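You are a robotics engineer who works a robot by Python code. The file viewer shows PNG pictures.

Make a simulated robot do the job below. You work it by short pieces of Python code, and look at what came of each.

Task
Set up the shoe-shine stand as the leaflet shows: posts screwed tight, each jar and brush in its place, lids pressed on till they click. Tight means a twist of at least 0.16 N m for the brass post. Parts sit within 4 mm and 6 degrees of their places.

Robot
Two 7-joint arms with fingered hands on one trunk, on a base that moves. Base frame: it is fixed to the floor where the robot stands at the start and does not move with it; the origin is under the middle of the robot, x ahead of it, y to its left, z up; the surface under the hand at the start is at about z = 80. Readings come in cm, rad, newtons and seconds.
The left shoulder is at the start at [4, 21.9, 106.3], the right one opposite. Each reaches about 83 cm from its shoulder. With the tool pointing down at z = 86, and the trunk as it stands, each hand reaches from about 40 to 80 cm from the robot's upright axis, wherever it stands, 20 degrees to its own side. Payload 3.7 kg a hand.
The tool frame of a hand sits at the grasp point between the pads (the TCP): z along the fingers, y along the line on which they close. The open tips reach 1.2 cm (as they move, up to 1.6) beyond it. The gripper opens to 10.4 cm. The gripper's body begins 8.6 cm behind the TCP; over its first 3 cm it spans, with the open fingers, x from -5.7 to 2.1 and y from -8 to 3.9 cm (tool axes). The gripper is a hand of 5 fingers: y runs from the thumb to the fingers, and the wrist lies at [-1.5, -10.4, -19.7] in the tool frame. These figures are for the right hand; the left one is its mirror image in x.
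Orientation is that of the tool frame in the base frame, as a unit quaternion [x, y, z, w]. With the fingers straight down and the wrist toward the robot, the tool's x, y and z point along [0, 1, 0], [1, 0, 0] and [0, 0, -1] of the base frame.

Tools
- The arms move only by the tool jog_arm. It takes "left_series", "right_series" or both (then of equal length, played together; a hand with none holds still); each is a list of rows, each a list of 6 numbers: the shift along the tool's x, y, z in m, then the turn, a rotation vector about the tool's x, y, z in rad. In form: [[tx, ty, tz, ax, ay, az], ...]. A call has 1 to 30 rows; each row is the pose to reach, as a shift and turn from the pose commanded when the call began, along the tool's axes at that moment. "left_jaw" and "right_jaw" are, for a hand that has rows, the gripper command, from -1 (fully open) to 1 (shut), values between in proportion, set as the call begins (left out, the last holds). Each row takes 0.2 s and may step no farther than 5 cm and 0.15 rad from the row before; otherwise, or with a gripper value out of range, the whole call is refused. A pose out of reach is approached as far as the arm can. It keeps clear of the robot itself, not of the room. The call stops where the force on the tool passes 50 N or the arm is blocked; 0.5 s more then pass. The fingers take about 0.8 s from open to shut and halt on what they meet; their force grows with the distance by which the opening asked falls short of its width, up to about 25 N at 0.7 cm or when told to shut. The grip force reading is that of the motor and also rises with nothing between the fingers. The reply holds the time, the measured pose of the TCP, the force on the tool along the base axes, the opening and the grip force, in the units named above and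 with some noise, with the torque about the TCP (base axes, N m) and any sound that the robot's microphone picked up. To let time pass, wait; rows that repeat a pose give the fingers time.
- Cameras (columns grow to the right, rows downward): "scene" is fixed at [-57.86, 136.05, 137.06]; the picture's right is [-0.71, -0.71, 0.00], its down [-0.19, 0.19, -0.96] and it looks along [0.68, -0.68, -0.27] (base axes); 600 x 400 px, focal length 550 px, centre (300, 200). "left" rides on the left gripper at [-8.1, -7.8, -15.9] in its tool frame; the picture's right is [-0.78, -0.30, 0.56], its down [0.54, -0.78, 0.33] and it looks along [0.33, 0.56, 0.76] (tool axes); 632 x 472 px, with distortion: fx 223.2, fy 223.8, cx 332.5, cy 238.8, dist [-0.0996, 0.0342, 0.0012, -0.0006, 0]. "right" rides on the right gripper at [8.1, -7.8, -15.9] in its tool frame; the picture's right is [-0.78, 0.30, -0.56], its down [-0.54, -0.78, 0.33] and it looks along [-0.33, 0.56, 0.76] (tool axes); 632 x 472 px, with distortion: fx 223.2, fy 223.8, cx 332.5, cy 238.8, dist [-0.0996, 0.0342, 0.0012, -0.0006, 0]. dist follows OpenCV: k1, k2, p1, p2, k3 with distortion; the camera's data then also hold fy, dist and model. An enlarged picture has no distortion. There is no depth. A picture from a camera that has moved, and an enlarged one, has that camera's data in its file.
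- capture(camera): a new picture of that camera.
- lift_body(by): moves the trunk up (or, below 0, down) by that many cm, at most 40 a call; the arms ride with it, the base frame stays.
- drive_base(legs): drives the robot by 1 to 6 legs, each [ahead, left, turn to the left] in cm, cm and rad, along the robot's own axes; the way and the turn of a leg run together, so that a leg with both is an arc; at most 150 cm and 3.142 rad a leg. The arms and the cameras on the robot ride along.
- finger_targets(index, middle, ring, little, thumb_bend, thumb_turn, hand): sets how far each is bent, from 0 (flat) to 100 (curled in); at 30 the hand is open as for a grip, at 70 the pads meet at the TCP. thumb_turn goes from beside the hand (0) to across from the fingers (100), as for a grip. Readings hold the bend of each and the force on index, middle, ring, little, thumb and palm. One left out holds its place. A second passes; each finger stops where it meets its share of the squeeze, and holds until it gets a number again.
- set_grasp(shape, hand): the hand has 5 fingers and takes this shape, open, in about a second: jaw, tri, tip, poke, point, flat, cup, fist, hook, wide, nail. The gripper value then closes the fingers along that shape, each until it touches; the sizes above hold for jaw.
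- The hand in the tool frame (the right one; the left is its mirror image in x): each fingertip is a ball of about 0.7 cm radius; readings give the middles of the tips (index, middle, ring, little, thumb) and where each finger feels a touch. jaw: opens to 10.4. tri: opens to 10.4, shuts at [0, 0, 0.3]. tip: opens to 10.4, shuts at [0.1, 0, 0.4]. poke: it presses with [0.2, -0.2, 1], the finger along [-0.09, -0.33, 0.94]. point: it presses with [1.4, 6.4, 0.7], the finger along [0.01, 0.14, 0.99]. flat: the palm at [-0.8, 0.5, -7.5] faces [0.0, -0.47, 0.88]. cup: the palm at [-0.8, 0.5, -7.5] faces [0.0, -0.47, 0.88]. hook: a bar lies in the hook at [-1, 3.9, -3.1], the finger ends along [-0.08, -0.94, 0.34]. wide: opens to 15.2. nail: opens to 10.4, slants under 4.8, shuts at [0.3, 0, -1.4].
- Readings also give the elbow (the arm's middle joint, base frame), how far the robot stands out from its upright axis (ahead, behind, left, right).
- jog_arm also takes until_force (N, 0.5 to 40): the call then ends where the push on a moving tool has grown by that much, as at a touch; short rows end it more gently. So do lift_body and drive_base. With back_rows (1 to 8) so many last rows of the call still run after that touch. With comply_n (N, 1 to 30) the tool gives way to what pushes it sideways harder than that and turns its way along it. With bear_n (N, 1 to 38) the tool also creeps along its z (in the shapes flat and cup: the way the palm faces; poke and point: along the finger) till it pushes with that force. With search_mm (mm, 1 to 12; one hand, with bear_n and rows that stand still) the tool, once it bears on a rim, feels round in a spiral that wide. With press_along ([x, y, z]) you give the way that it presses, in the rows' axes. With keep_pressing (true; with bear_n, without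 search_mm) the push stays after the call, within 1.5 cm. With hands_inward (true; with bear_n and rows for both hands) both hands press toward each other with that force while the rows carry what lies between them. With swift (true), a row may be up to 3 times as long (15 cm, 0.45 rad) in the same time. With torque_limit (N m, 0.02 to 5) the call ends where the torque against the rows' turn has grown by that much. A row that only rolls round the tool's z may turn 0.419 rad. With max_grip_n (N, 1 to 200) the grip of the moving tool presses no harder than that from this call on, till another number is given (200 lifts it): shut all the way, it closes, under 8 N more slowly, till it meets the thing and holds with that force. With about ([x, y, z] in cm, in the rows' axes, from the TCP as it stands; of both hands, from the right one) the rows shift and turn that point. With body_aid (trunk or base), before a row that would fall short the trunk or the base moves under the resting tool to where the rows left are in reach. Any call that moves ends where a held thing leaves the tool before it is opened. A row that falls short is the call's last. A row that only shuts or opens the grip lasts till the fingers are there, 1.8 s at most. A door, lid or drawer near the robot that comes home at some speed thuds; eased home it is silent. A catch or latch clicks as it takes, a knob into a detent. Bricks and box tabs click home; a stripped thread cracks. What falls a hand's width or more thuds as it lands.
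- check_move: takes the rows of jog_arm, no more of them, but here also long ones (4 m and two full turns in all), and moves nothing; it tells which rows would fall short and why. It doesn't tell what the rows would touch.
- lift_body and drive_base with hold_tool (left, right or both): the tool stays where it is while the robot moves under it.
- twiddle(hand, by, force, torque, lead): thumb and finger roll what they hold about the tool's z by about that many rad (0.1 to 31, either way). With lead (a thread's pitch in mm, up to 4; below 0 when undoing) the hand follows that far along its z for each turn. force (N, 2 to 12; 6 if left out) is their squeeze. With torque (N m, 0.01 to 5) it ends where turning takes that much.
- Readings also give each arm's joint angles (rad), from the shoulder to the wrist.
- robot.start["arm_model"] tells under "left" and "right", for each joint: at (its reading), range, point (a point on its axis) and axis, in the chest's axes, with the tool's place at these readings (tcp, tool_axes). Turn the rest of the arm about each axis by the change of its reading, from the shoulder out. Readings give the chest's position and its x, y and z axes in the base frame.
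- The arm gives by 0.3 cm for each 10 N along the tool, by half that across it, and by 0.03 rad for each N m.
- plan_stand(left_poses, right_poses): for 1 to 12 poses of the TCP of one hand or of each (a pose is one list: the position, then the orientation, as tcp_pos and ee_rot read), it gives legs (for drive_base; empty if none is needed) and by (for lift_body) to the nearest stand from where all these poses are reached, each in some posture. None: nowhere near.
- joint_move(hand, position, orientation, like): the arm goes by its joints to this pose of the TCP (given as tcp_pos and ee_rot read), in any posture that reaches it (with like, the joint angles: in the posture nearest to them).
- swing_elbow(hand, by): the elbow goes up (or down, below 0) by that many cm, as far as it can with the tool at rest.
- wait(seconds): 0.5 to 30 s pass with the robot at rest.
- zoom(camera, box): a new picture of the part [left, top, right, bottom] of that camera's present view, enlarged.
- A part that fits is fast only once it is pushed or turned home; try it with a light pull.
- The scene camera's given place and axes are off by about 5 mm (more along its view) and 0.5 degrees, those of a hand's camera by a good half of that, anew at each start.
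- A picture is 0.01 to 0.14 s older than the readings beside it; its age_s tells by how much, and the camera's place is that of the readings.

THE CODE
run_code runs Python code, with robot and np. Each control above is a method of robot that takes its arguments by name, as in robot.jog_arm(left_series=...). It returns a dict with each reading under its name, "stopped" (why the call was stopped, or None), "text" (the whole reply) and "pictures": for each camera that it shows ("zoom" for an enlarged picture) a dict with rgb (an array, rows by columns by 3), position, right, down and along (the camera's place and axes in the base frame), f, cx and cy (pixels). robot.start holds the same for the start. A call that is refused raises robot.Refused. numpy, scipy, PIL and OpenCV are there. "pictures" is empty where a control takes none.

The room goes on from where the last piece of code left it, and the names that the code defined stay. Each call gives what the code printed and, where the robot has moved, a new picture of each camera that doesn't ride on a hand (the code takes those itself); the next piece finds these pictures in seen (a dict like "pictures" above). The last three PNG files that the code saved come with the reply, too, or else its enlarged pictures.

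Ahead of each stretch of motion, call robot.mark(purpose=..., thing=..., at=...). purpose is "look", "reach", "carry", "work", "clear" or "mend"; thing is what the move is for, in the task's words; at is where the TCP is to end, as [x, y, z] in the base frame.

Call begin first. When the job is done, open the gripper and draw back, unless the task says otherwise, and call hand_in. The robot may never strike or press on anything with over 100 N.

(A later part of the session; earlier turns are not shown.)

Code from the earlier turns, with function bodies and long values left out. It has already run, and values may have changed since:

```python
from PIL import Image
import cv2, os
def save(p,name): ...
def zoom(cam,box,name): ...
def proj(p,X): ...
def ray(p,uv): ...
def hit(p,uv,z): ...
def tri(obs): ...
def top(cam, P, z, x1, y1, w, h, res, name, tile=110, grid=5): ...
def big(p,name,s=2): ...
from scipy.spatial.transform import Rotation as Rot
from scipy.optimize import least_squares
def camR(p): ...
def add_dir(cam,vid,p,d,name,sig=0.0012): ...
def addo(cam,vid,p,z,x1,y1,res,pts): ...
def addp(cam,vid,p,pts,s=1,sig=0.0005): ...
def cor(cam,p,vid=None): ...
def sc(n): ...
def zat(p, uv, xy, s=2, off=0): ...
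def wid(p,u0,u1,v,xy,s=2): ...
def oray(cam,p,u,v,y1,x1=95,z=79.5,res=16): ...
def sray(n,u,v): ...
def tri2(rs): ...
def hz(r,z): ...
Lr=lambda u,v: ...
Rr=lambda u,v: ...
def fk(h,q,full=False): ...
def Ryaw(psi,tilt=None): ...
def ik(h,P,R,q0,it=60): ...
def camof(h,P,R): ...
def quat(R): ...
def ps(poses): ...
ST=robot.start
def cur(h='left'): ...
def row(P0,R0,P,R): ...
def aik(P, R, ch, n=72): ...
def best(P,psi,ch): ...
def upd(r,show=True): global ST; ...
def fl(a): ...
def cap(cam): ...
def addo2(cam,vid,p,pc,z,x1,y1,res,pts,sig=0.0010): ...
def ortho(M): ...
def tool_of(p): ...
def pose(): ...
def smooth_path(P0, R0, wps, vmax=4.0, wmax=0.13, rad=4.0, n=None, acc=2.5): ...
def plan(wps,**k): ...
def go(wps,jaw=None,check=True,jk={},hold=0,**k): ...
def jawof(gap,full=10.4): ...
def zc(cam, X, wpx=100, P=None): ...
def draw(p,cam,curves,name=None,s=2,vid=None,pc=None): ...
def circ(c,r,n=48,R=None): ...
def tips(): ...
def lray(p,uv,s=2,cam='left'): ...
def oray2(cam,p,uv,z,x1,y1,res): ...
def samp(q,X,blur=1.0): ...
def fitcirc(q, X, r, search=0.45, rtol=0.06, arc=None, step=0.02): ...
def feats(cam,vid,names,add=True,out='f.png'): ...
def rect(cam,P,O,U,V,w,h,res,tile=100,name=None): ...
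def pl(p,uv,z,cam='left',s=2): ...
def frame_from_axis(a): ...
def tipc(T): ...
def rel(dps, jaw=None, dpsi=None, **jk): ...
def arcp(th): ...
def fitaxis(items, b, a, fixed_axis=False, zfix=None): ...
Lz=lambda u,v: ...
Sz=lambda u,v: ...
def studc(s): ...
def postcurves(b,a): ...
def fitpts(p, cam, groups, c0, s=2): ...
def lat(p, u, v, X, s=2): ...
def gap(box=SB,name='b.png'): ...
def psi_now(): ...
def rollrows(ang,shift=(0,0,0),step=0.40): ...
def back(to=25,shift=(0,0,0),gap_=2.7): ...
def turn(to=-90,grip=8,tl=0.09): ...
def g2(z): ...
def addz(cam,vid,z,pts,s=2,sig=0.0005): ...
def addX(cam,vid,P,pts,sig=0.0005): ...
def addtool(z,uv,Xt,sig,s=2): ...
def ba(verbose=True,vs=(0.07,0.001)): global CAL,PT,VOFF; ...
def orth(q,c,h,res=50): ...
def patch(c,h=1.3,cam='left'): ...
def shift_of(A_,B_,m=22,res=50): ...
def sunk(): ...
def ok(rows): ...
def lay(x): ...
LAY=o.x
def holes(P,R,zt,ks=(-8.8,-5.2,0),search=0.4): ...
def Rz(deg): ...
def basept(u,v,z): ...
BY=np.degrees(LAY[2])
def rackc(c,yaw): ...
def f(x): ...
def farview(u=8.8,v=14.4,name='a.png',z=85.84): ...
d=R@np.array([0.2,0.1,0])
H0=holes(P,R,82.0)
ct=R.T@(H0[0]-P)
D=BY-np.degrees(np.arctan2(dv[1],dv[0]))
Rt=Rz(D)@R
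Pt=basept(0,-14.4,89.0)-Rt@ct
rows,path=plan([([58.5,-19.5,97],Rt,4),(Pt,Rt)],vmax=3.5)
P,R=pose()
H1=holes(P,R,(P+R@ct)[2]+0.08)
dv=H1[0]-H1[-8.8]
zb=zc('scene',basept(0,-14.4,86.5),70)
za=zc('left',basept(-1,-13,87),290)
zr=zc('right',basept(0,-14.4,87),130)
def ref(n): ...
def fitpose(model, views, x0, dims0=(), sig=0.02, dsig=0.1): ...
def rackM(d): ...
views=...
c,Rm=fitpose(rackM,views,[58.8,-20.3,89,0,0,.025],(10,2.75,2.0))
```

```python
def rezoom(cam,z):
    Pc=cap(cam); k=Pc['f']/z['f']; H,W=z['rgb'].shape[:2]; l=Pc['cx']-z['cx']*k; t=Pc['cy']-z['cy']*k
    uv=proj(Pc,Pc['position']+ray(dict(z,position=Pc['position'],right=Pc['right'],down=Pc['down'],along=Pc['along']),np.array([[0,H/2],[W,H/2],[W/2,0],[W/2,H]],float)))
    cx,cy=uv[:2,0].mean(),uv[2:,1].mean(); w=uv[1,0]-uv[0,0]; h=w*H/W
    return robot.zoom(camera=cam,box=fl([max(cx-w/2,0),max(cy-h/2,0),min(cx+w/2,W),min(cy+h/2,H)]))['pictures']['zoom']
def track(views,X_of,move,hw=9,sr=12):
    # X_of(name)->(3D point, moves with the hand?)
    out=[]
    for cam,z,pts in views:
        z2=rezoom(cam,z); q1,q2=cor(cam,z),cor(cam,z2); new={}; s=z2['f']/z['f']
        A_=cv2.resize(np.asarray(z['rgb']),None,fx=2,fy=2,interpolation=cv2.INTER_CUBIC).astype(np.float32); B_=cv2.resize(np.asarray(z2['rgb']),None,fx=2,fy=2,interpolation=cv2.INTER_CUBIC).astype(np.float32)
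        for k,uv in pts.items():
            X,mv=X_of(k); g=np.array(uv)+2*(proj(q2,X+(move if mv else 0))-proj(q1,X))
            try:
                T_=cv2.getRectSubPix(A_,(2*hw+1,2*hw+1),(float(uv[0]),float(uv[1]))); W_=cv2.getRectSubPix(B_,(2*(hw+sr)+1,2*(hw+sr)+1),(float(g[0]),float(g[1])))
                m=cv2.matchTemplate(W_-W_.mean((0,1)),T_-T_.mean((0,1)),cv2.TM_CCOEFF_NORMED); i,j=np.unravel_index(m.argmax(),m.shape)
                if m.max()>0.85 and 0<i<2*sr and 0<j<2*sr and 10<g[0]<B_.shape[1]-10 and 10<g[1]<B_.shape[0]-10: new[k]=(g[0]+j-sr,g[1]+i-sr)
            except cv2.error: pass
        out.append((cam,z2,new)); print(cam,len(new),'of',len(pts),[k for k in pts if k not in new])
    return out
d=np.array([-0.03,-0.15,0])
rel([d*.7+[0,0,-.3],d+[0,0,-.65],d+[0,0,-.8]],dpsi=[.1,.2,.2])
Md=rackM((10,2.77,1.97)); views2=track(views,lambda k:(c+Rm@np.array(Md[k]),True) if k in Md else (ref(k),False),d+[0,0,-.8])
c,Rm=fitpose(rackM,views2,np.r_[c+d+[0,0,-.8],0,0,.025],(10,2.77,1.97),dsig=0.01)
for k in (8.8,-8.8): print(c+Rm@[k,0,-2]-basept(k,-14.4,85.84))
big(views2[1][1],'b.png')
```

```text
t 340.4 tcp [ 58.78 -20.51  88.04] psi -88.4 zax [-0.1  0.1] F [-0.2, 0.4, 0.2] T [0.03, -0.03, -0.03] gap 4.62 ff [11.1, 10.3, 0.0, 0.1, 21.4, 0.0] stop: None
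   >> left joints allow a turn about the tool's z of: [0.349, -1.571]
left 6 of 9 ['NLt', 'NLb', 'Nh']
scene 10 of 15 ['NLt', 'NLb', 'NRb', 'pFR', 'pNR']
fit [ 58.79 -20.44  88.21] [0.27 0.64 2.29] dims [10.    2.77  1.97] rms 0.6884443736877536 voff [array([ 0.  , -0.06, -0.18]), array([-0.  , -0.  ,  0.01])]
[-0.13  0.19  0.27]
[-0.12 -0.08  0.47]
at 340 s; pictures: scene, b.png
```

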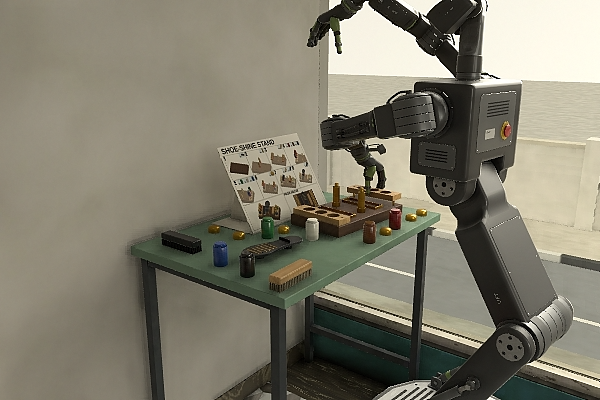

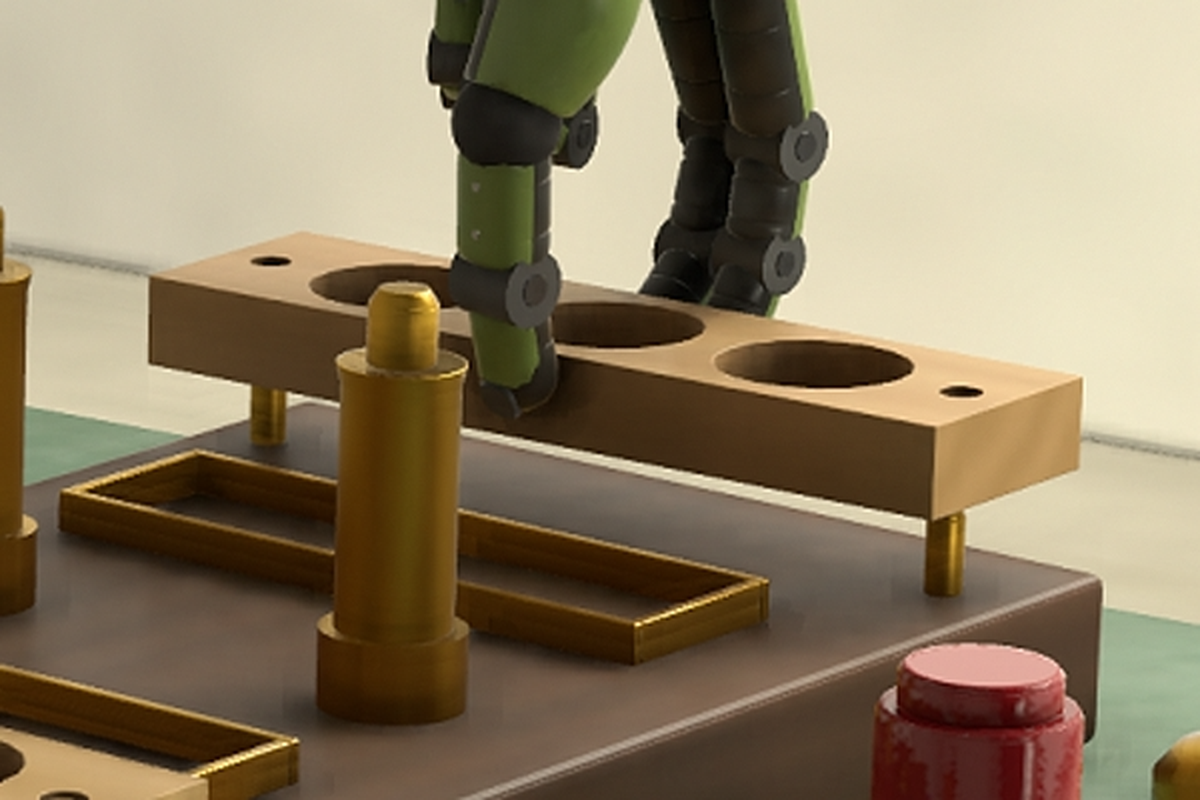

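```python
d=np.array([0.11,-0.05,0])
rel([d*.6,d+[0,0,-.05]],dpsi=[-.5,-.8])
c0_,Rm0=np.array([58.93,-20.35,88.98]),Rot.from_rotvec(np.radians([0.44,0.34,1.24])).as_matrix()
views3=track(views,lambda k:(c0_+Rm0@np.array(Md[k]),True) if k in Md else (ref(k),False),np.array([-0.03,-0.14,-.82]),sr=20)
c,Rm=fitpose(rackM,views3,np.r_[c+d,0,0,.025],(10,2.77,1.97),dsig=0.01)
for k in (8.8,-8.8): print(c+Rm@[k,0,-2]-basept(k,-14.4,85.84))
big(views3[1][1],'b.png')
```

```text
t 341.2 tcp [ 58.93 -20.55  88.  ] psi -88.9 zax [-0.1  0.1] F [0.3, 0.5, -0.7] T [-0.03, -0.01, -0.01] gap 4.62 ff [11.0, 10.2, 0.0, 0.0, 21.5, 0.1] stop: None
   >> left joints allow a turn about the tool's z of: [0.349, -0.349]
left 7 of 9 ['NLt', 'Nh']
scene 11 of 15 ['NLb', 'NRb', 'pFR', 'pNR']
fit [ 58.92 -20.41  88.2 ] [0.22 0.61 1.99] dims [10.    2.77  1.97] rms 0.6753450437340028 voff [array([-0.09,  0.01, -0.04]), array([ 0.  , -0.01,  0.01])]
[0.01 0.18 0.27]
[0.01 0.   0.45]
at 341 s; pictures: scene, b.png
```

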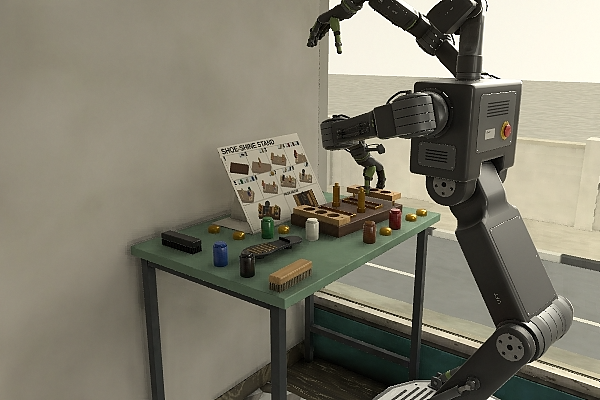

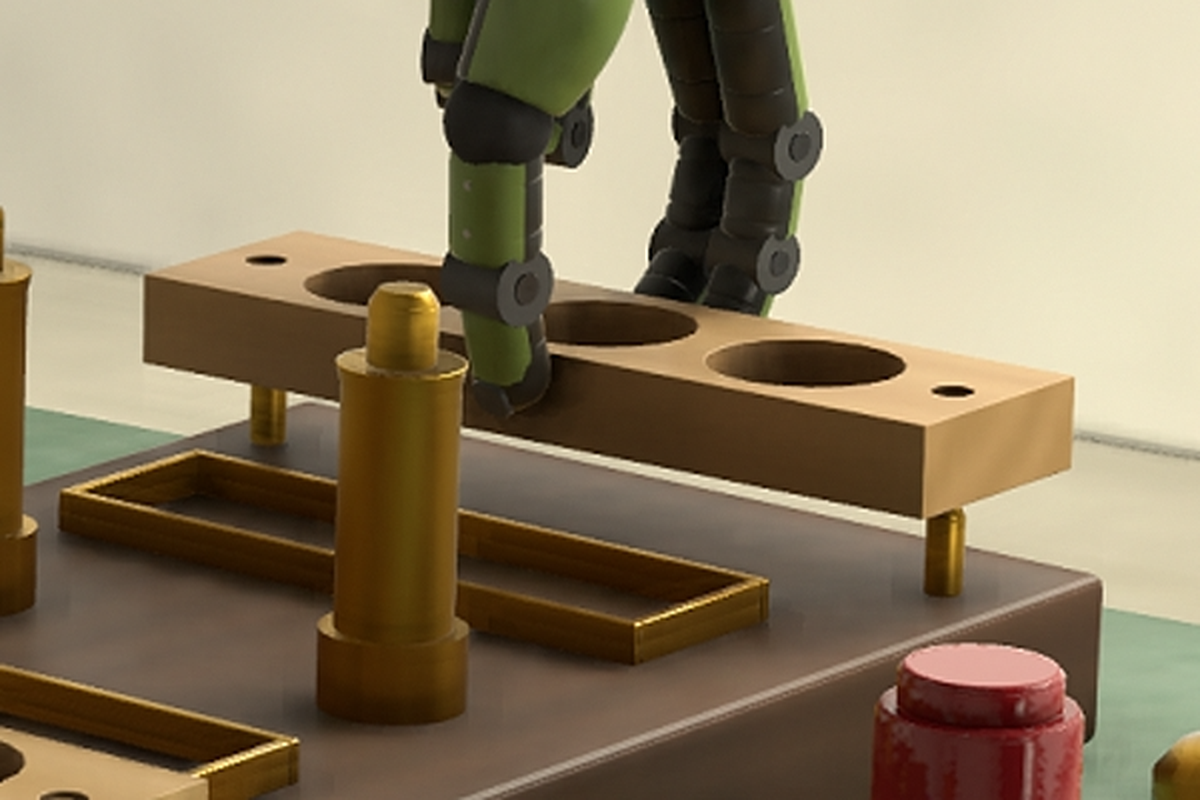

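```python
d=np.array([0.0,-0.1,0]); zz=(0.0,0.15,0.3,0.45,0.6,0.8,1.1,1.4,1.7,2.0,2.2,2.35,2.5)
rel([d+[0,0,-z] for z in zz],dpsi=[-0.55]*len(zz),until_force=5.5)
P,R=pose();print(P,(P+R@ct))
zb=zc('scene',basept(0,-14.4,85.5),70); big(zb,'b.png')
```

```text
t 343.4 tcp [ 58.76 -20.7   87.15] psi -89.5 zax [-0.1  0.3] F [-1.9, -0.2, 0.7] T [0.02, -0.09, -0.04] gap 4.63 ff [10.1, 11.6, 0.0, 0.1, 21.8, 0.0] stop: stopped in row 9 (left hand): the force on the tool changed by as much as was asked; the commanded pose now lies on the row's line, as far along as the tool got
   >> left joints allow a turn about the tool's z of: [0.349, -0.349] | stopped in row 9 (left hand): the force on the tool changed by as much as was asked; the commanded pose now lies on the row's line, as far along as the tool got
[ 58.71 -20.7   86.96] [ 58.84 -20.67  86.95]
at 343 s; pictures: scene, b.png
```

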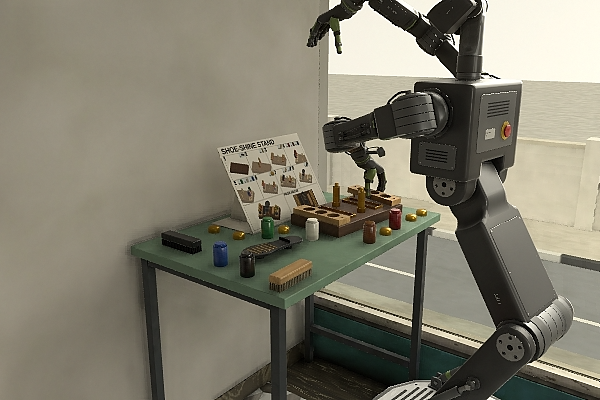

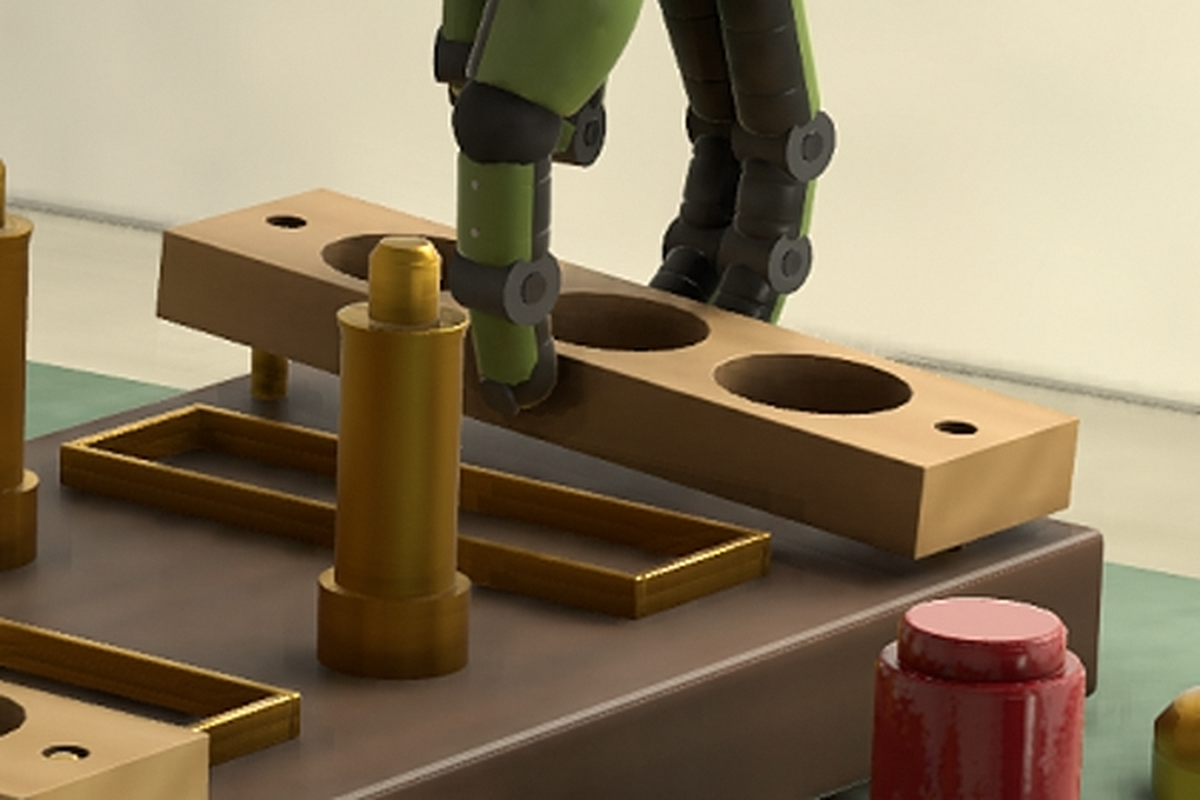

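```python
za=zc('left',basept(-1,-13,86),290); big(za,'a.png')
```

```text
at 343 s; pictures: a.png
```

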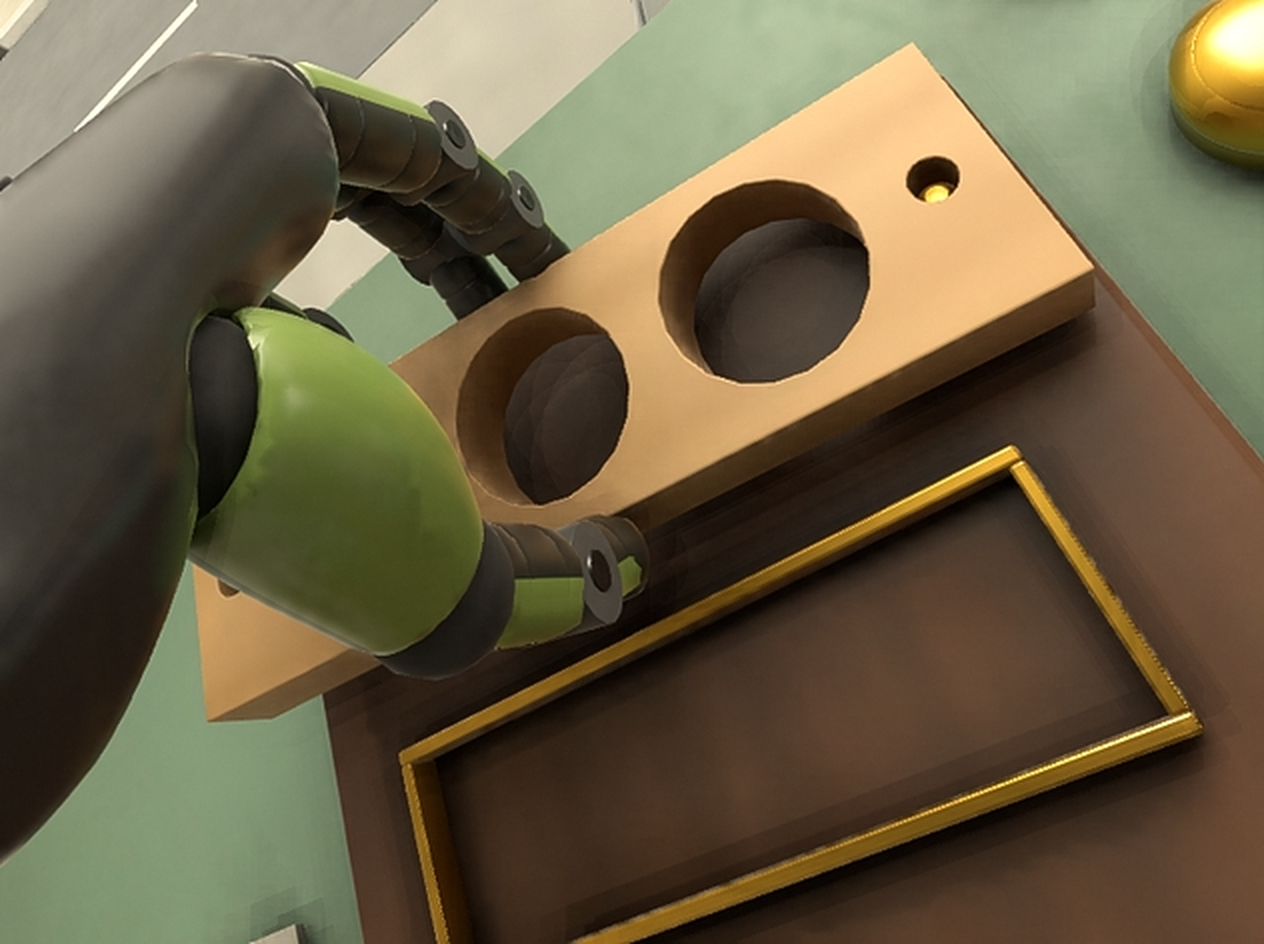

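```python
views=[('left',za,dict(NRt=(912,42),NLt=(1093,269),NLb=(1095,306),FLt=(208,721),FLb=(273,718),Nh=(933,180),fR_NR=(1015,445),fR_NL=(1202,732),fR_FR=(399,756))),
('scene',zb,dict(FLt=(163,233),FLb=(156,316),FRt=(321,188),NLt=(924,467),NLb=(915,559),NRt=(1078,419),NRb=(1070,508),Fh=(286,221),Nh=(956,428),fR_FL=(61,445),fR_FR=(200,405),fR_NR=(771,534),fR_NL=(640,581)))]
c,Rm=fitpose(rackM,views,[58.8,-20.5,87,0,-.07,.025],(10,2.77,1.97),dsig=0.01)
for k,h in ((8.8,-2),(-8.8,-1.3)): print(c+Rm@[k,0,h]-basept(k,-14.4,85.84))
```

```text
fit [ 58.79 -20.64  87.22] [ 0.05 -4.28  0.71] dims [9.99 2.77 1.97] rms 0.6152811616763775 voff [array([-0.02, -0.04,  0.12]), array([-0.  , -0.01,  0.01])]
[ 0.03 -0.26  0.04]
[ 0.02 -0.04 -0.58]
at 343 s; pictures: none, as the robot has not moved
```

```python
rel([[0,0.07,0],[0,0.13,-0.03],[0,0.13,-0.05]],dpsi=[0.35,0.7,0.7])
zb=zc('scene',basept(0,-14.4,85.5),70); big(zb,'b.png')
```

```text
t 344.1 tcp [ 58.82 -20.48  86.98] psi -89.0 zax [-0.2  0.3] F [-0.9, -0.6, -1.4] T [-0.02, -0.04, -0.02] gap 4.63 ff [10.9, 11.1, 0.0, 0.1, 21.1, 0.0] stop: None
   >> left joints allow a turn about the tool's z of: [0.349, -0.349]
at 344 s; pictures: scene, b.png
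```

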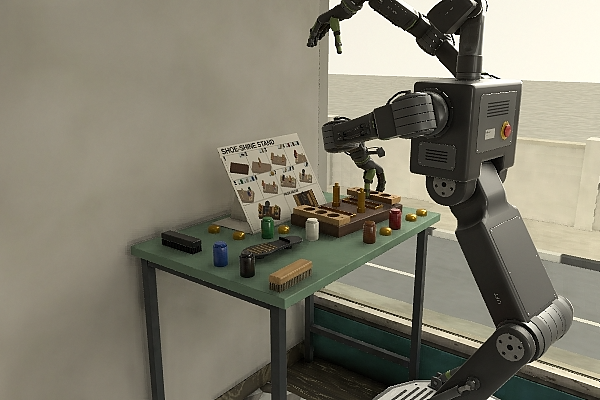

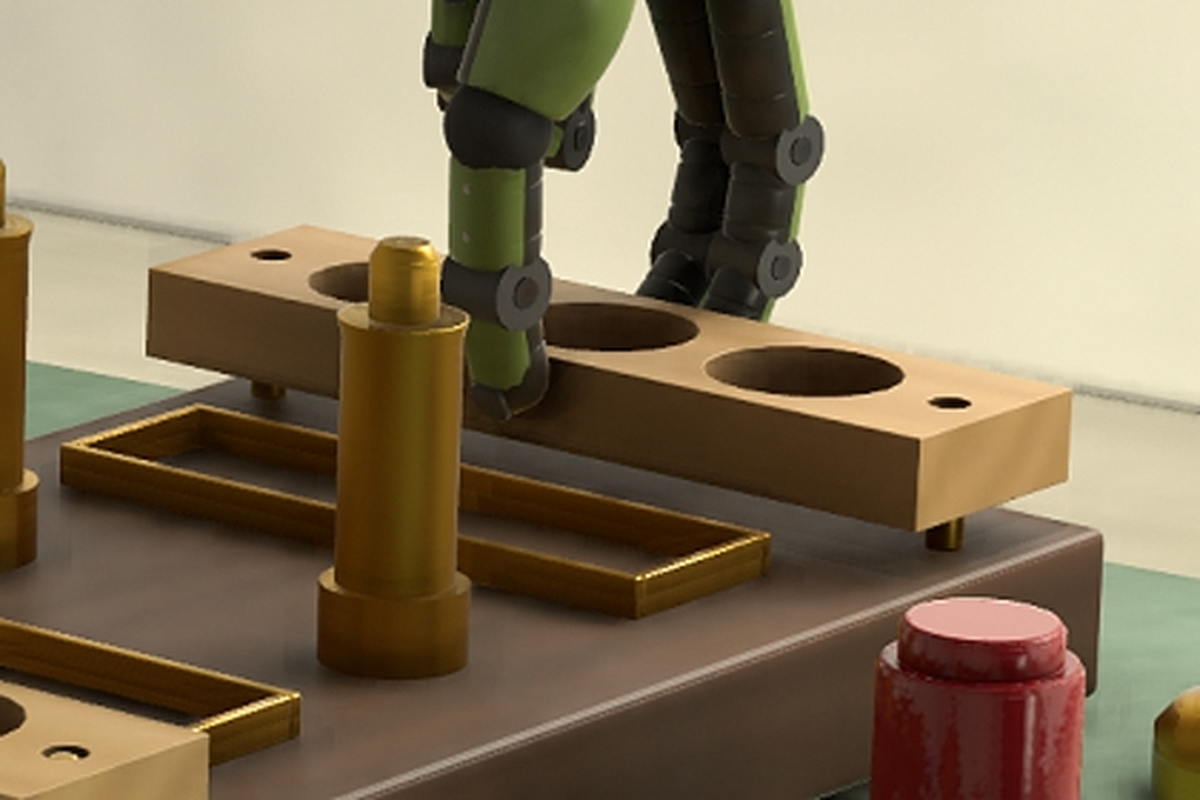

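```python
rel([[-0.03,-0.02,-z] for z in (0.3,0.6,0.85,1.05,1.2,1.35,1.45)],until_force=7)
P,R=pose();print(P,ST.get('left_touch'))
zb=zc('scene',basept(0,-14.4,85.5),70); big(zb,'b.png')
```

```text
t 346.5 tcp [ 58.85 -20.52  85.79] psi -89.0 zax [-0.2  0.2] F [0.8, -0.1, 1.1] T [0.01, 0.0, 0.02] gap 4.63 ff [11.3, 11.0, 0.0, 0.0, 21.2, 0.0] stop: stopped in row 7 (left hand): the force on the tool changed by as much as was asked; the commanded pose now lies on the row's line, as far along as the tool got
   >> left joints allow a turn about the tool's z of: [0.349, -0.175] | stopped in row 7 (left hand): the force on the tool changed by as much as was asked; the commanded pose now lies on the row's line, as far along as the tool got
[ 58.84 -20.51  85.9 ] [[-0.89, 2.68, 0.47], [0.91, 2.72, 0.36], None, None, [0.0, -2.91, 0.28]]
at 346 s; pictures: scene, b.png
```

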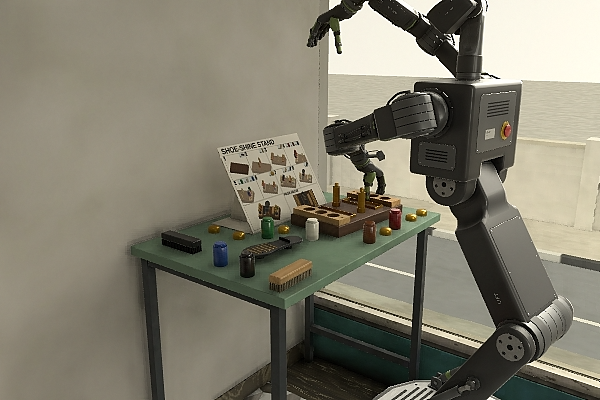

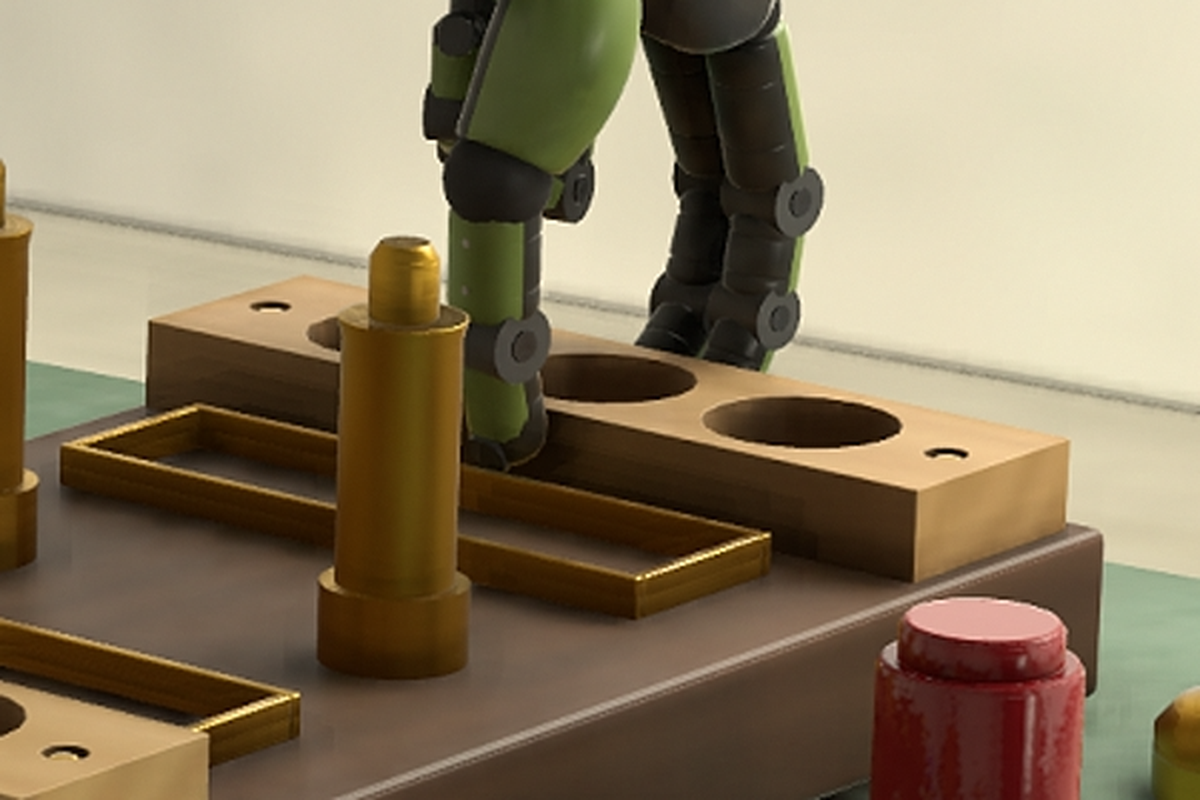

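```python
def hough(q,X,N,search=0.5,step=0.04,eps=0.03,pw=0.6):
    def sc_(off):
        Y=X[None]+off[:,None,:]; a=np.sqrt(samp(q,Y+eps*N,0.8)+6);b=np.sqrt(samp(q,Y-eps*N,0.8)+6); return (np.linalg.norm(a-b,axis=-1)**pw).mean(1)
    def grid(c,s): g=np.stack(np.meshgrid(s,s,[0],indexing='ij'),-1).reshape(-1,3)+c; return g
    g=grid(0,np.arange(-search,search+1e-6,step)); S=sc_(g); c=g[S.argmax()]; g2_=grid(c,np.arange(-step,step+1e-6,step/5)); S2=sc_(g2_)
    return g2_[S2.argmax()],S2.max()/np.median(S)
def revpts(q,b,sides=(),near=(),far=(),full=(),n=24):
    # silhouette points of an upright turned part with foot centre b
    v=q['position']-b; a0=np.arctan2(v[1],v[0]); d=np.hypot(v[0],v[1]); X=[];N=[]
    def add(a,z,r): u=np.stack([np.cos(a),np.sin(a),0*a],1); X.append(b+r*u+np.outer(z*np.ones(len(a)),[0,0,1])); N.append(u)
    for z0,z1,r in sides:
        t=np.arccos(r/d)
        for s in (-1,1): add(np.full(n//2,a0+s*t),np.linspace(z0,z1,n//2),r)
    for z,r in near: t=np.arccos(r/d); add(a0+np.linspace(-t,t,n),z,r)
    for z,r,w in far: add(a0+np.pi+np.linspace(-w,w,n),z,r)
    for z,r in full: add(np.linspace(0,2*np.pi,2*n,endpoint=False),z,r)
    return np.vstack(X),np.vstack(N)
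def zfit(cam,X,pad=0.8,Pc=None):
    Pc=Pc or cap(cam); q=cor(cam,Pc); uv=proj(q,np.vstack([X+[pad*a,pad*b,0] for a,b in ((1,0),(-1,0),(0,1),(0,-1))])); H,W=Pc['rgb'].shape[:2]
    lo,hi=np.clip(uv.min(0),0,[W,H]),np.clip(uv.max(0),0,[W,H]); w=min(max(hi[0]-lo[0],(hi[1]-lo[1])*W/H,45)*1.06,W); h=w*H/W; c=(lo+hi)/2
    l=float(np.clip(c[0]-w/2,0,W-w));t=float(np.clip(c[1]-h/2,0,H-h)); return robot.zoom(camera=cam,box=[l,t,l+w,t+h])['pictures']['zoom']
THUMBS=[]
def thumb(z,cam,X,col=(255,0,0)): THUMBS.append(draw(z,cam,[(X,col)],s=1))
def show(name='f.png'):
    t=[cv2.resize(i,(632,472)) for i in THUMBS]; THUMBS.clear(); n=2 if len(t)!=3 else 3
    while len(t)%n: t.append(t[0]*0)
    Image.fromarray(np.vstack([np.hstack(t[i:i+n]) for i in range(0,len(t),n)])).save(name)
JAR=dict(sides=[(0.3,5.1,2.0)],near=[(0.04,1.96)],far=[(6.28,1.58,1.3)])
def findrev(b,spec,cam='left',search=0.6,th=True):
    Pc=cap(cam); b=np.array(b,float); X,N=revpts(cor(cam,Pc),b,**spec); z=zfit(cam,X,Pc=Pc); o,s=hough(cor(cam,z),X,N,search)
    if th: thumb(z,cam,X+o)
    print('  found',cam,b+o,'off',o[:2],'score %.1f'%s); return b+o
def rackreg(side,empty=(-5.2,0,5.2),th=True,zt=85.95,search=0.45):
    v=14.4*side; Rm=Rz(BY); c=basept(0,v,zt); X=[];N=[]
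    for k,r,n in [(-8.8,0.45,30)]+[(k,2.075,40) for k in empty if k<1]:
        u=circ([0,0,0],1,n); X.append(c+Rm@[k,0,0]+r*u);N.append(u)
    t=np.linspace(-2.6,2.6,24); X.append(c+np.c_[0*t-10,t,0*t]@Rm.T);N.append(np.tile(Rm@[1,0,0],(24,1)))
    t=np.linspace(-9.8,-7,14); X.append(c+np.c_[t,0*t-2.76,0*t]@Rm.T);N.append(np.tile(Rm@[0,1,0],(14,1)))
    X=np.vstack(X);N=np.vstack(N); z=zfit('left',X,0.5); o,s=hough(cor('left',z),X,N,search)
    if th: thumb(z,'left',X+o)
    print('  rack off',o[:2],'score %.1f'%s); return o
def pose():
    P,R=tool_of(cap('left')); return P,R
def pose2():
    # camera pose and reading averaged, for planning long moves
    P,R=pose(); P2,R2=cur(); return (P+P2)/2,ortho(R+R2)
def plan(wps,**k):
    P0,R0=pose2(); path=smooth_path(P0,R0,wps,**k); return [row(P0,R0,P,R) for P,R in path],path
o=rackreg(-1); show()
red=np.r_[PT['red'][:2],80.0]; P,R=pose()
robot.mark(purpose='reach',thing='red jar',at=fl(red+[0,0,5]))
rows,path=plan([([P[0],P[1],91.5],-89,2.5),([49,-17.5,92],-82,5),(red+[0.2,-0.3,11.5],-78,2),(red+[0,0,8.3],-78)],vmax=3.6,acc=2.2)
upd(robot.jog_arm(left_series=ok([[0,0,-0.003,0,0,0]]+rows),left_jaw=jawof(6.1))); print(ST['left_joint angles'],ST['left_elbow'])
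b=findrev(red,JAR); print(pose()[0]); show('a.png')
```

```text
rack off [0.08 0.08] score 4.8
t 349.7 tcp [ 41.5  -10.03  88.21] psi -77.8 zax [0.1 0. ] F [-0.3, 0.3, 0.0] T [-0.02, 0.04, -0.01] gap 6.22 ff [0.1, 0.0, 0.0, 0.0, 0.0, 0.0] stop: None
   >> left joints allow a turn about the tool's z of: [3.491, -2.443]
[1.288, 0.286, -1.785, 2.037, 0.84, -0.876, 0.6] [45.45, 28.8, 112.61]
  found left [41.73 -9.98 80.  ] off [-0.06 -0.06] score 3.5
[ 41.49 -10.11  88.34]
at 350 s; pictures: scene, f.png, a.png
```

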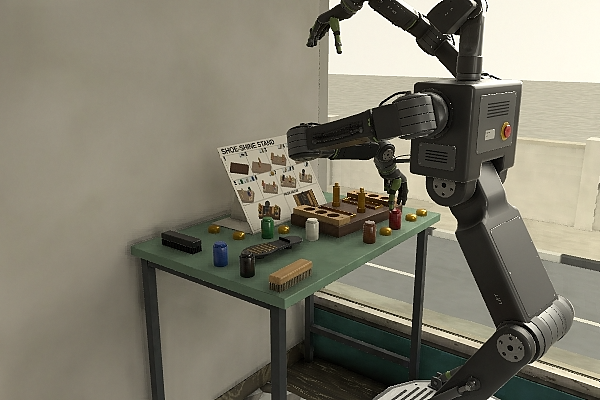

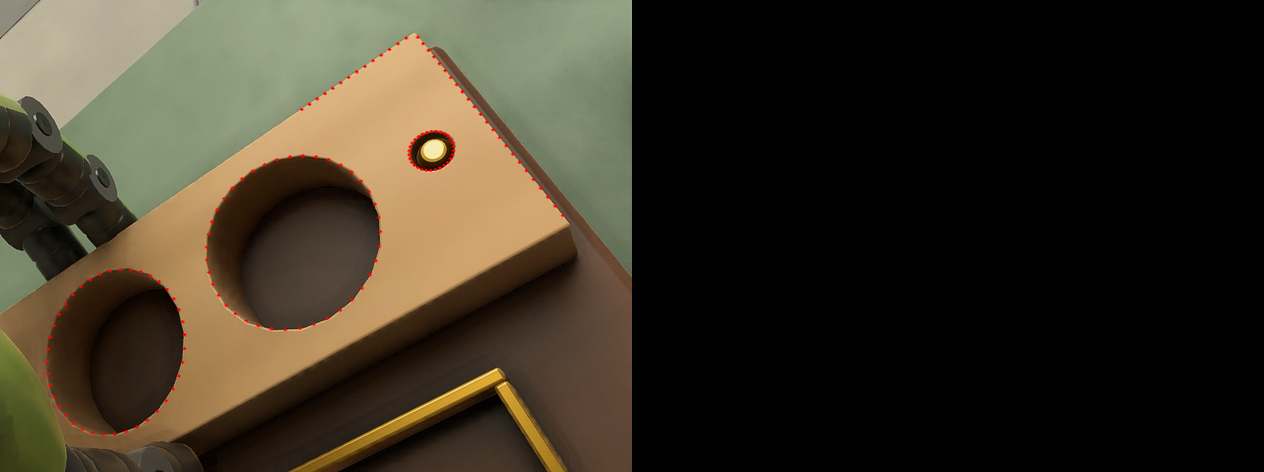

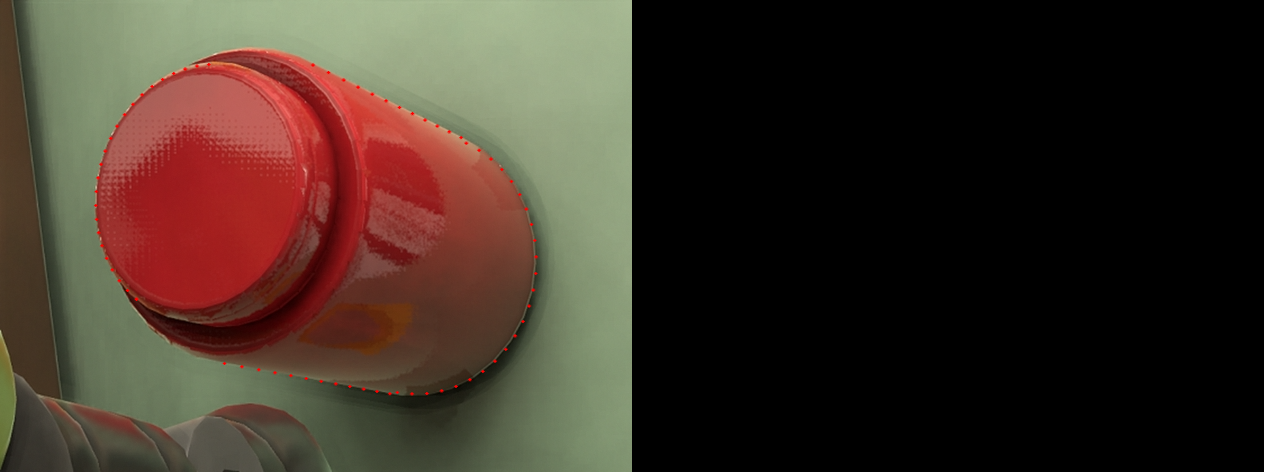

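```python
def grabjar(b,zt=85.0,grip=12):
    P,R=pose(); z0=pose2()[0][2]; d=np.r_[b[:2]-P[:2],0]; dz=zt-z0
    rel([d*.7+[0,0,dz*.15],d+[0,0,dz*.5],d+[0,0,dz*.85],d+[0,0,dz]])
    upd(robot.jog_arm(left_series=[[0]*6]*2,left_jaw=1.0,max_grip_n=grip)); print(ST.get('left_touch'))
    assert ST['left_finger forces'][4]>3 and min(ST['left_finger forces'][:2])>1
    P,R=pose(); hb=(pose2()[0][2]+P[2])/2-80.0; f=findrev([P[0],P[1],P[2]-hb],JARH); ft=R.T@(f-P); print('  foot in tool',ft); return ft
JARH=dict(sides=[(0.3,3.0,2.0)],near=[(0.04,1.96)])
def hovermeas(ft,side,u,empty):
    P,R=pose(); f=findrev(P+R@ft,JARH,search=0.4); top_=findrev(P+R@ft,dict(far=[(6.28,1.58,1.4)],near=[(5.38,1.95)]),search=0.4,th=False); o=rackreg(side,empty)
    e=f-(basept(u,14.4*side,85.95)+o); print('  foot error',e,'lean',(top_-f)[:2]); return e
ft=grabjar(b)
P,R=pose(); tg=basept(5.2,14.4,86.55)-Ryaw(-86)@ft
robot.mark(purpose='carry',thing='red jar into the far hole of the left rack',at=fl(tg-[0,0,2.55]))
go([(P+[0.5,0.5,8.3],-78,3),([47,4,94],-82,6),(tg+[-1,0,2.2],-86,2.5),(tg,-86)],vmax=3.6,acc=2.3)
e=hovermeas(ft,1,5.2,(-5.2,0)); show()
zb=zc('scene',basept(5.2,14.4,88),50); big(zb,'b.png',1)
```

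```text
t 350.9 tcp [41.84 -9.95 85.02] psi -77.8 zax [0.1 0. ] F [0.0, 0.7, 0.3] T [0.0, 0.0, 0.0] gap 6.22 ff [0.0, 0.1, 0.0, 0.0, 0.0, 0.0] stop: None
   >> left joints allow a turn about the tool's z of: [0.349, -2.443]
t 353.0 tcp [41.84 -9.96 85.03] psi -77.8 zax [0.1 0. ] F [0.0, -0.6, -0.4] T [0.0, 0.01, -0.01] gap 3.09 ff [5.5, 4.2, 0.0, 0.0, 9.5, 0.0] stop: None
   >> left joints allow a turn about the tool's z of: [0.349, -2.443]
[[-0.74, 1.73, 0.39], [0.71, 1.65, 0.38], None, None, [-0.04, -2.06, 0.36]]
  found left [41.58 -9.78 80.01] off [-0.1   0.17] score 2.7
  foot in tool [-0.07 -0.19  5.06]
t 356.6 tcp [63.6   8.48 91.25] psi -85.6 zax [0.1 0.1] F [0.1, 1.5, -1.7] T [0.0, -0.02, 0.01] gap 2.97 ff [7.4, 5.4, 0.0, 0.0, 12.2, 0.0] stop: None
   >> left joints allow a turn about the tool's z of: [1.92, -0.524]
  found left [63.71  8.7  86.36] off [0.06 0.02] score 3.0
  found left [63.6   8.68 86.36] off [-0.04 -0.01] score 2.2
  rack off [0.06 0.01] score 5.1
  foot error [0.27 0.26 0.41] lean [-0.1  -0.02]
at 357 s; pictures: scene, f.png, b.png
```

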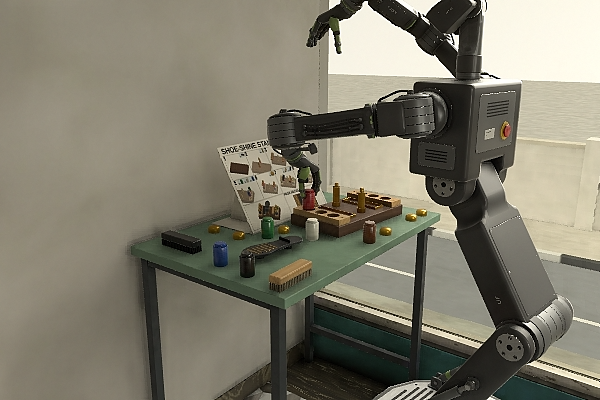

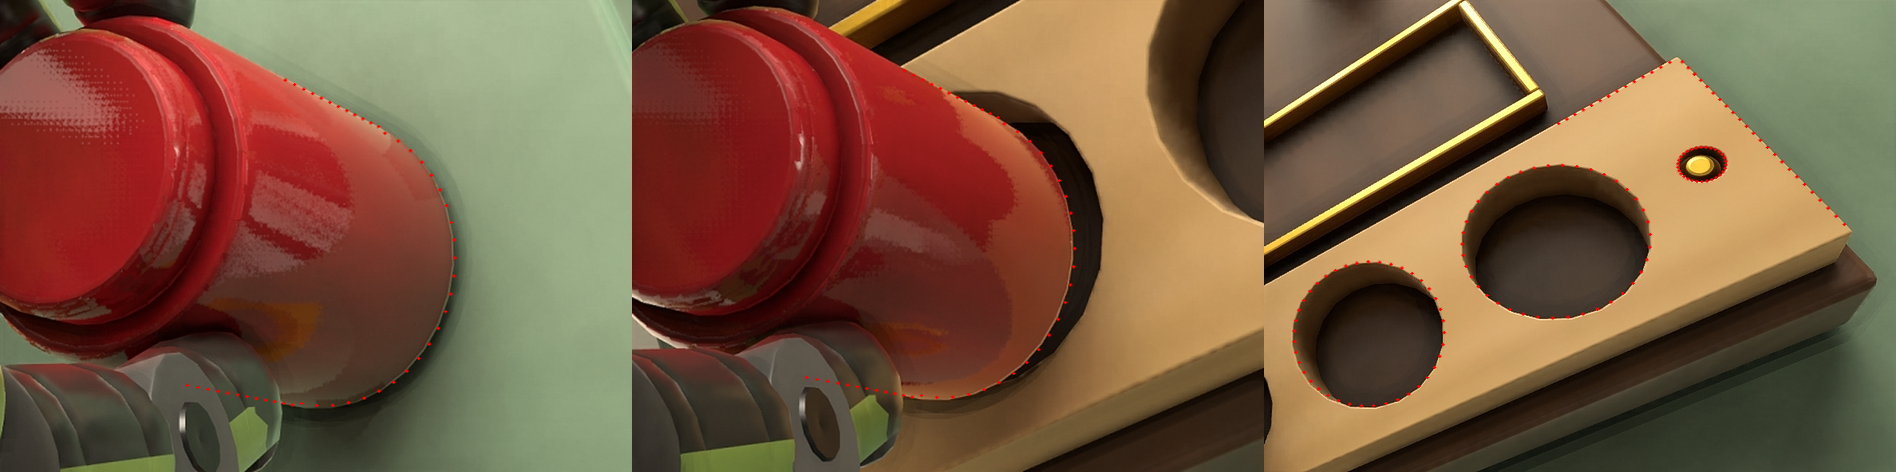

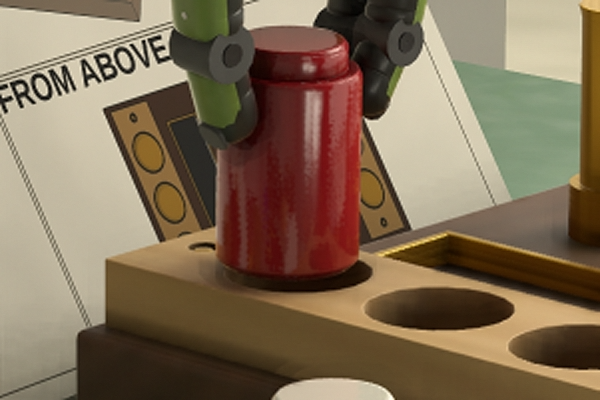

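```python
def insert(e,meas,depth,tol=0.11,uf=5,over=0.2):
    for k in range(3):
        if np.hypot(e[0],e[1])<=(tol if k else 0.16): break
        d=np.r_[-e[:2],-max(0,min(0.25,e[2]-0.3))]; rel([d*.6,d]); e=meas()
    d=np.r_[-e[:2],0]*0.7; h=e[2]; zz=[min(0.1,h*.3),h,h+0.15,h+0.35]; 
    while zz[-1]<h+depth-0.6: zz.append(min(zz[-1]+0.45,h+depth-0.3))
    zz+=[h+depth-0.1,h+depth+0.08,h+depth+over+0.1]; z0=pose2()[0][2]
    r=rel([d+[0,0,-z] for z in zz],until_force=uf); gone=z0-pose2()[0][2]; print('  went down %.2f of %.2f'%(gone,h+depth)); return gone-(h+depth)
s=insert(e,lambda:hovermeas(ft,1,5.2,(-5.2,0)),2.0); THUMBS.clear()
zb=zc('scene',basept(5.2,14.4,87),50); big(zb,'b.png',1)
```

```text
t 357.3 tcp [63.3   8.25 91.13] psi -85.8 zax [0.2 0.1] F [0.3, -0.3, -1.1] T [0.0, -0.02, -0.01] gap 2.97 ff [7.4, 5.4, 0.0, 0.0, 12.3, 0.0] stop: None
   >> left joints allow a turn about the tool's z of: [2.094, -0.524]
  found left [63.3   8.49 86.25] off [0.06 0.02] score 2.9
  found left [63.2   8.46 86.25] off [-0.04 -0.02] score 2.2
  rack off [-0.01  0.15] score 5.5
  foot error [-0.06 -0.09  0.3 ] lean [-0.1  -0.03]
t 359.6 tcp [63.3   8.29 89.  ] psi -85.6 zax [0.2 0. ] F [1.4, 0.2, 3.6] T [0.05, 0.01, 0.0] gap 2.99 ff [7.5, 5.4, 0.0, 0.0, 12.8, 0.0] stop: None
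   >> left joints allow a turn about the tool's z of: [1.571, -0.349]
  went down 2.21 of 2.30
at 360 s; pictures: scene, b.png
```

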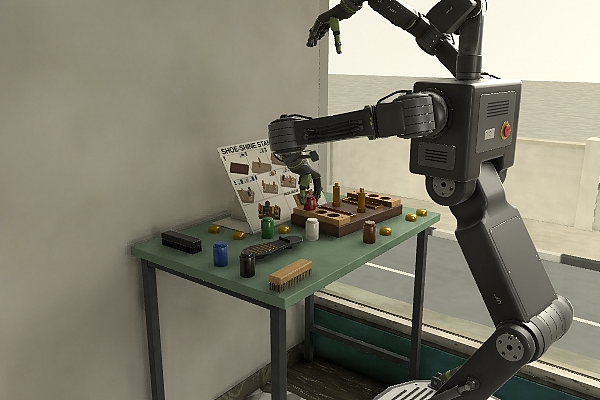

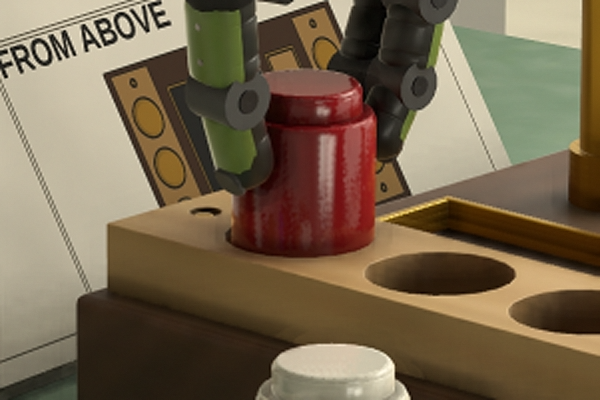

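```python
def leave_to(wps,gap_=6.1,rise=92.6,**k):
    P,R=pose2(); rows,path=plan([([P[0],P[1],rise+0.8],R,2.2)]+wps,vmax=k.get('vmax',3.8),acc=2.2)
    return upd(robot.jog_arm(left_series=ok([[0,0,0,0,0,0]]+rows),left_jaw=jawof(gap_)))
jb=np.r_[PT['brown'][:2],80.0]
robot.mark(purpose='reach',thing='brown jar',at=fl(jb+[0,0,5]))
leave_to([(jb+[0.8,0,12.5],-86,3),(jb+[0,0,8.3],-86)])
b=findrev(jb,JAR); ft=grabjar(b)
P,R=pose(); tg=basept(0,14.4,86.65)-Ryaw(-87)@ft
robot.mark(purpose='carry',thing='brown jar into the middle hole of the left rack',at=fl(tg-[0,0,2.65]))
go([(P+[0.5,0.1,8.5],-86,3),(tg+[-1,0,2.0],-87,2.2),(tg,-87)],vmax=3.4,acc=2.3)
e=hovermeas(ft,1,0,(-5.2,)); show()
```

```text
t 363.9 tcp [39.3   6.95 88.35] psi -86.1 zax [-0.3 -0.1] F [-0.3, 0.3, -0.1] T [0.0, -0.01, -0.01] gap 6.3 ff [0.0, 0.1, 0.0, 0.1, 0.0, 0.0] stop: None
   >> left joints allow a turn about the tool's z of: [4.014, -0.698]
  found left [39.25  6.89 80.  ] off [-0.14  0.04] score 3.6
t 365.0 tcp [39.46  7.02 84.93] psi -86.2 zax [-0.3 -0. ] F [0.9, 0.4, -1.3] T [0.0, 0.03, -0.03] gap 6.3 ff [0.0, 0.1, 0.1, 0.0, 0.1, 0.0] stop: None
   >> left joints allow a turn about the tool's z of: [4.189, -2.269]
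t 367.1 tcp [39.47  7.01 84.95] psi -86.1 zax [-0.2 -0. ] F [0.8, -0.2, -0.2] T [0.0, 0.0, 0.01] gap 3.03 ff [5.8, 5.5, 0.1, 0.0, 11.5, 0.1] stop: None
   >> left joints allow a turn about the tool's z of: [4.189, -2.269]
[[-0.79, 1.65, 0.43], [0.72, 1.57, 0.4], None, None, [0.05, -2.11, 0.27]]
  found left [39.42  7.1  79.98] off [-0.1   0.21] score 2.5
  foot in tool [-0.06 -0.22  4.88]
t 369.6 tcp [58.04  8.09 91.44] psi -87.1 zax [-0.2 -0.3] F [-0.2, -0.1, -1.5] T [-0.04, -0.01, 0.0] gap 3.02 ff [5.9, 5.4, 0.1, 0.0, 11.4, 0.0] stop: None
   >> left joints allow a turn about the tool's z of: [2.443, -3.316]
  found left [57.99  8.33 86.7 ] off [-0.02  0.01] score 2.8
  found left [57.94  8.36 86.7 ] off [-0.06  0.04] score 1.9
  rack off [0.03 0.06] score 5.6
  foot error [-0.21 -0.04  0.75] lean [-0.05  0.03]
at 370 s; pictures: scene, f.png
```

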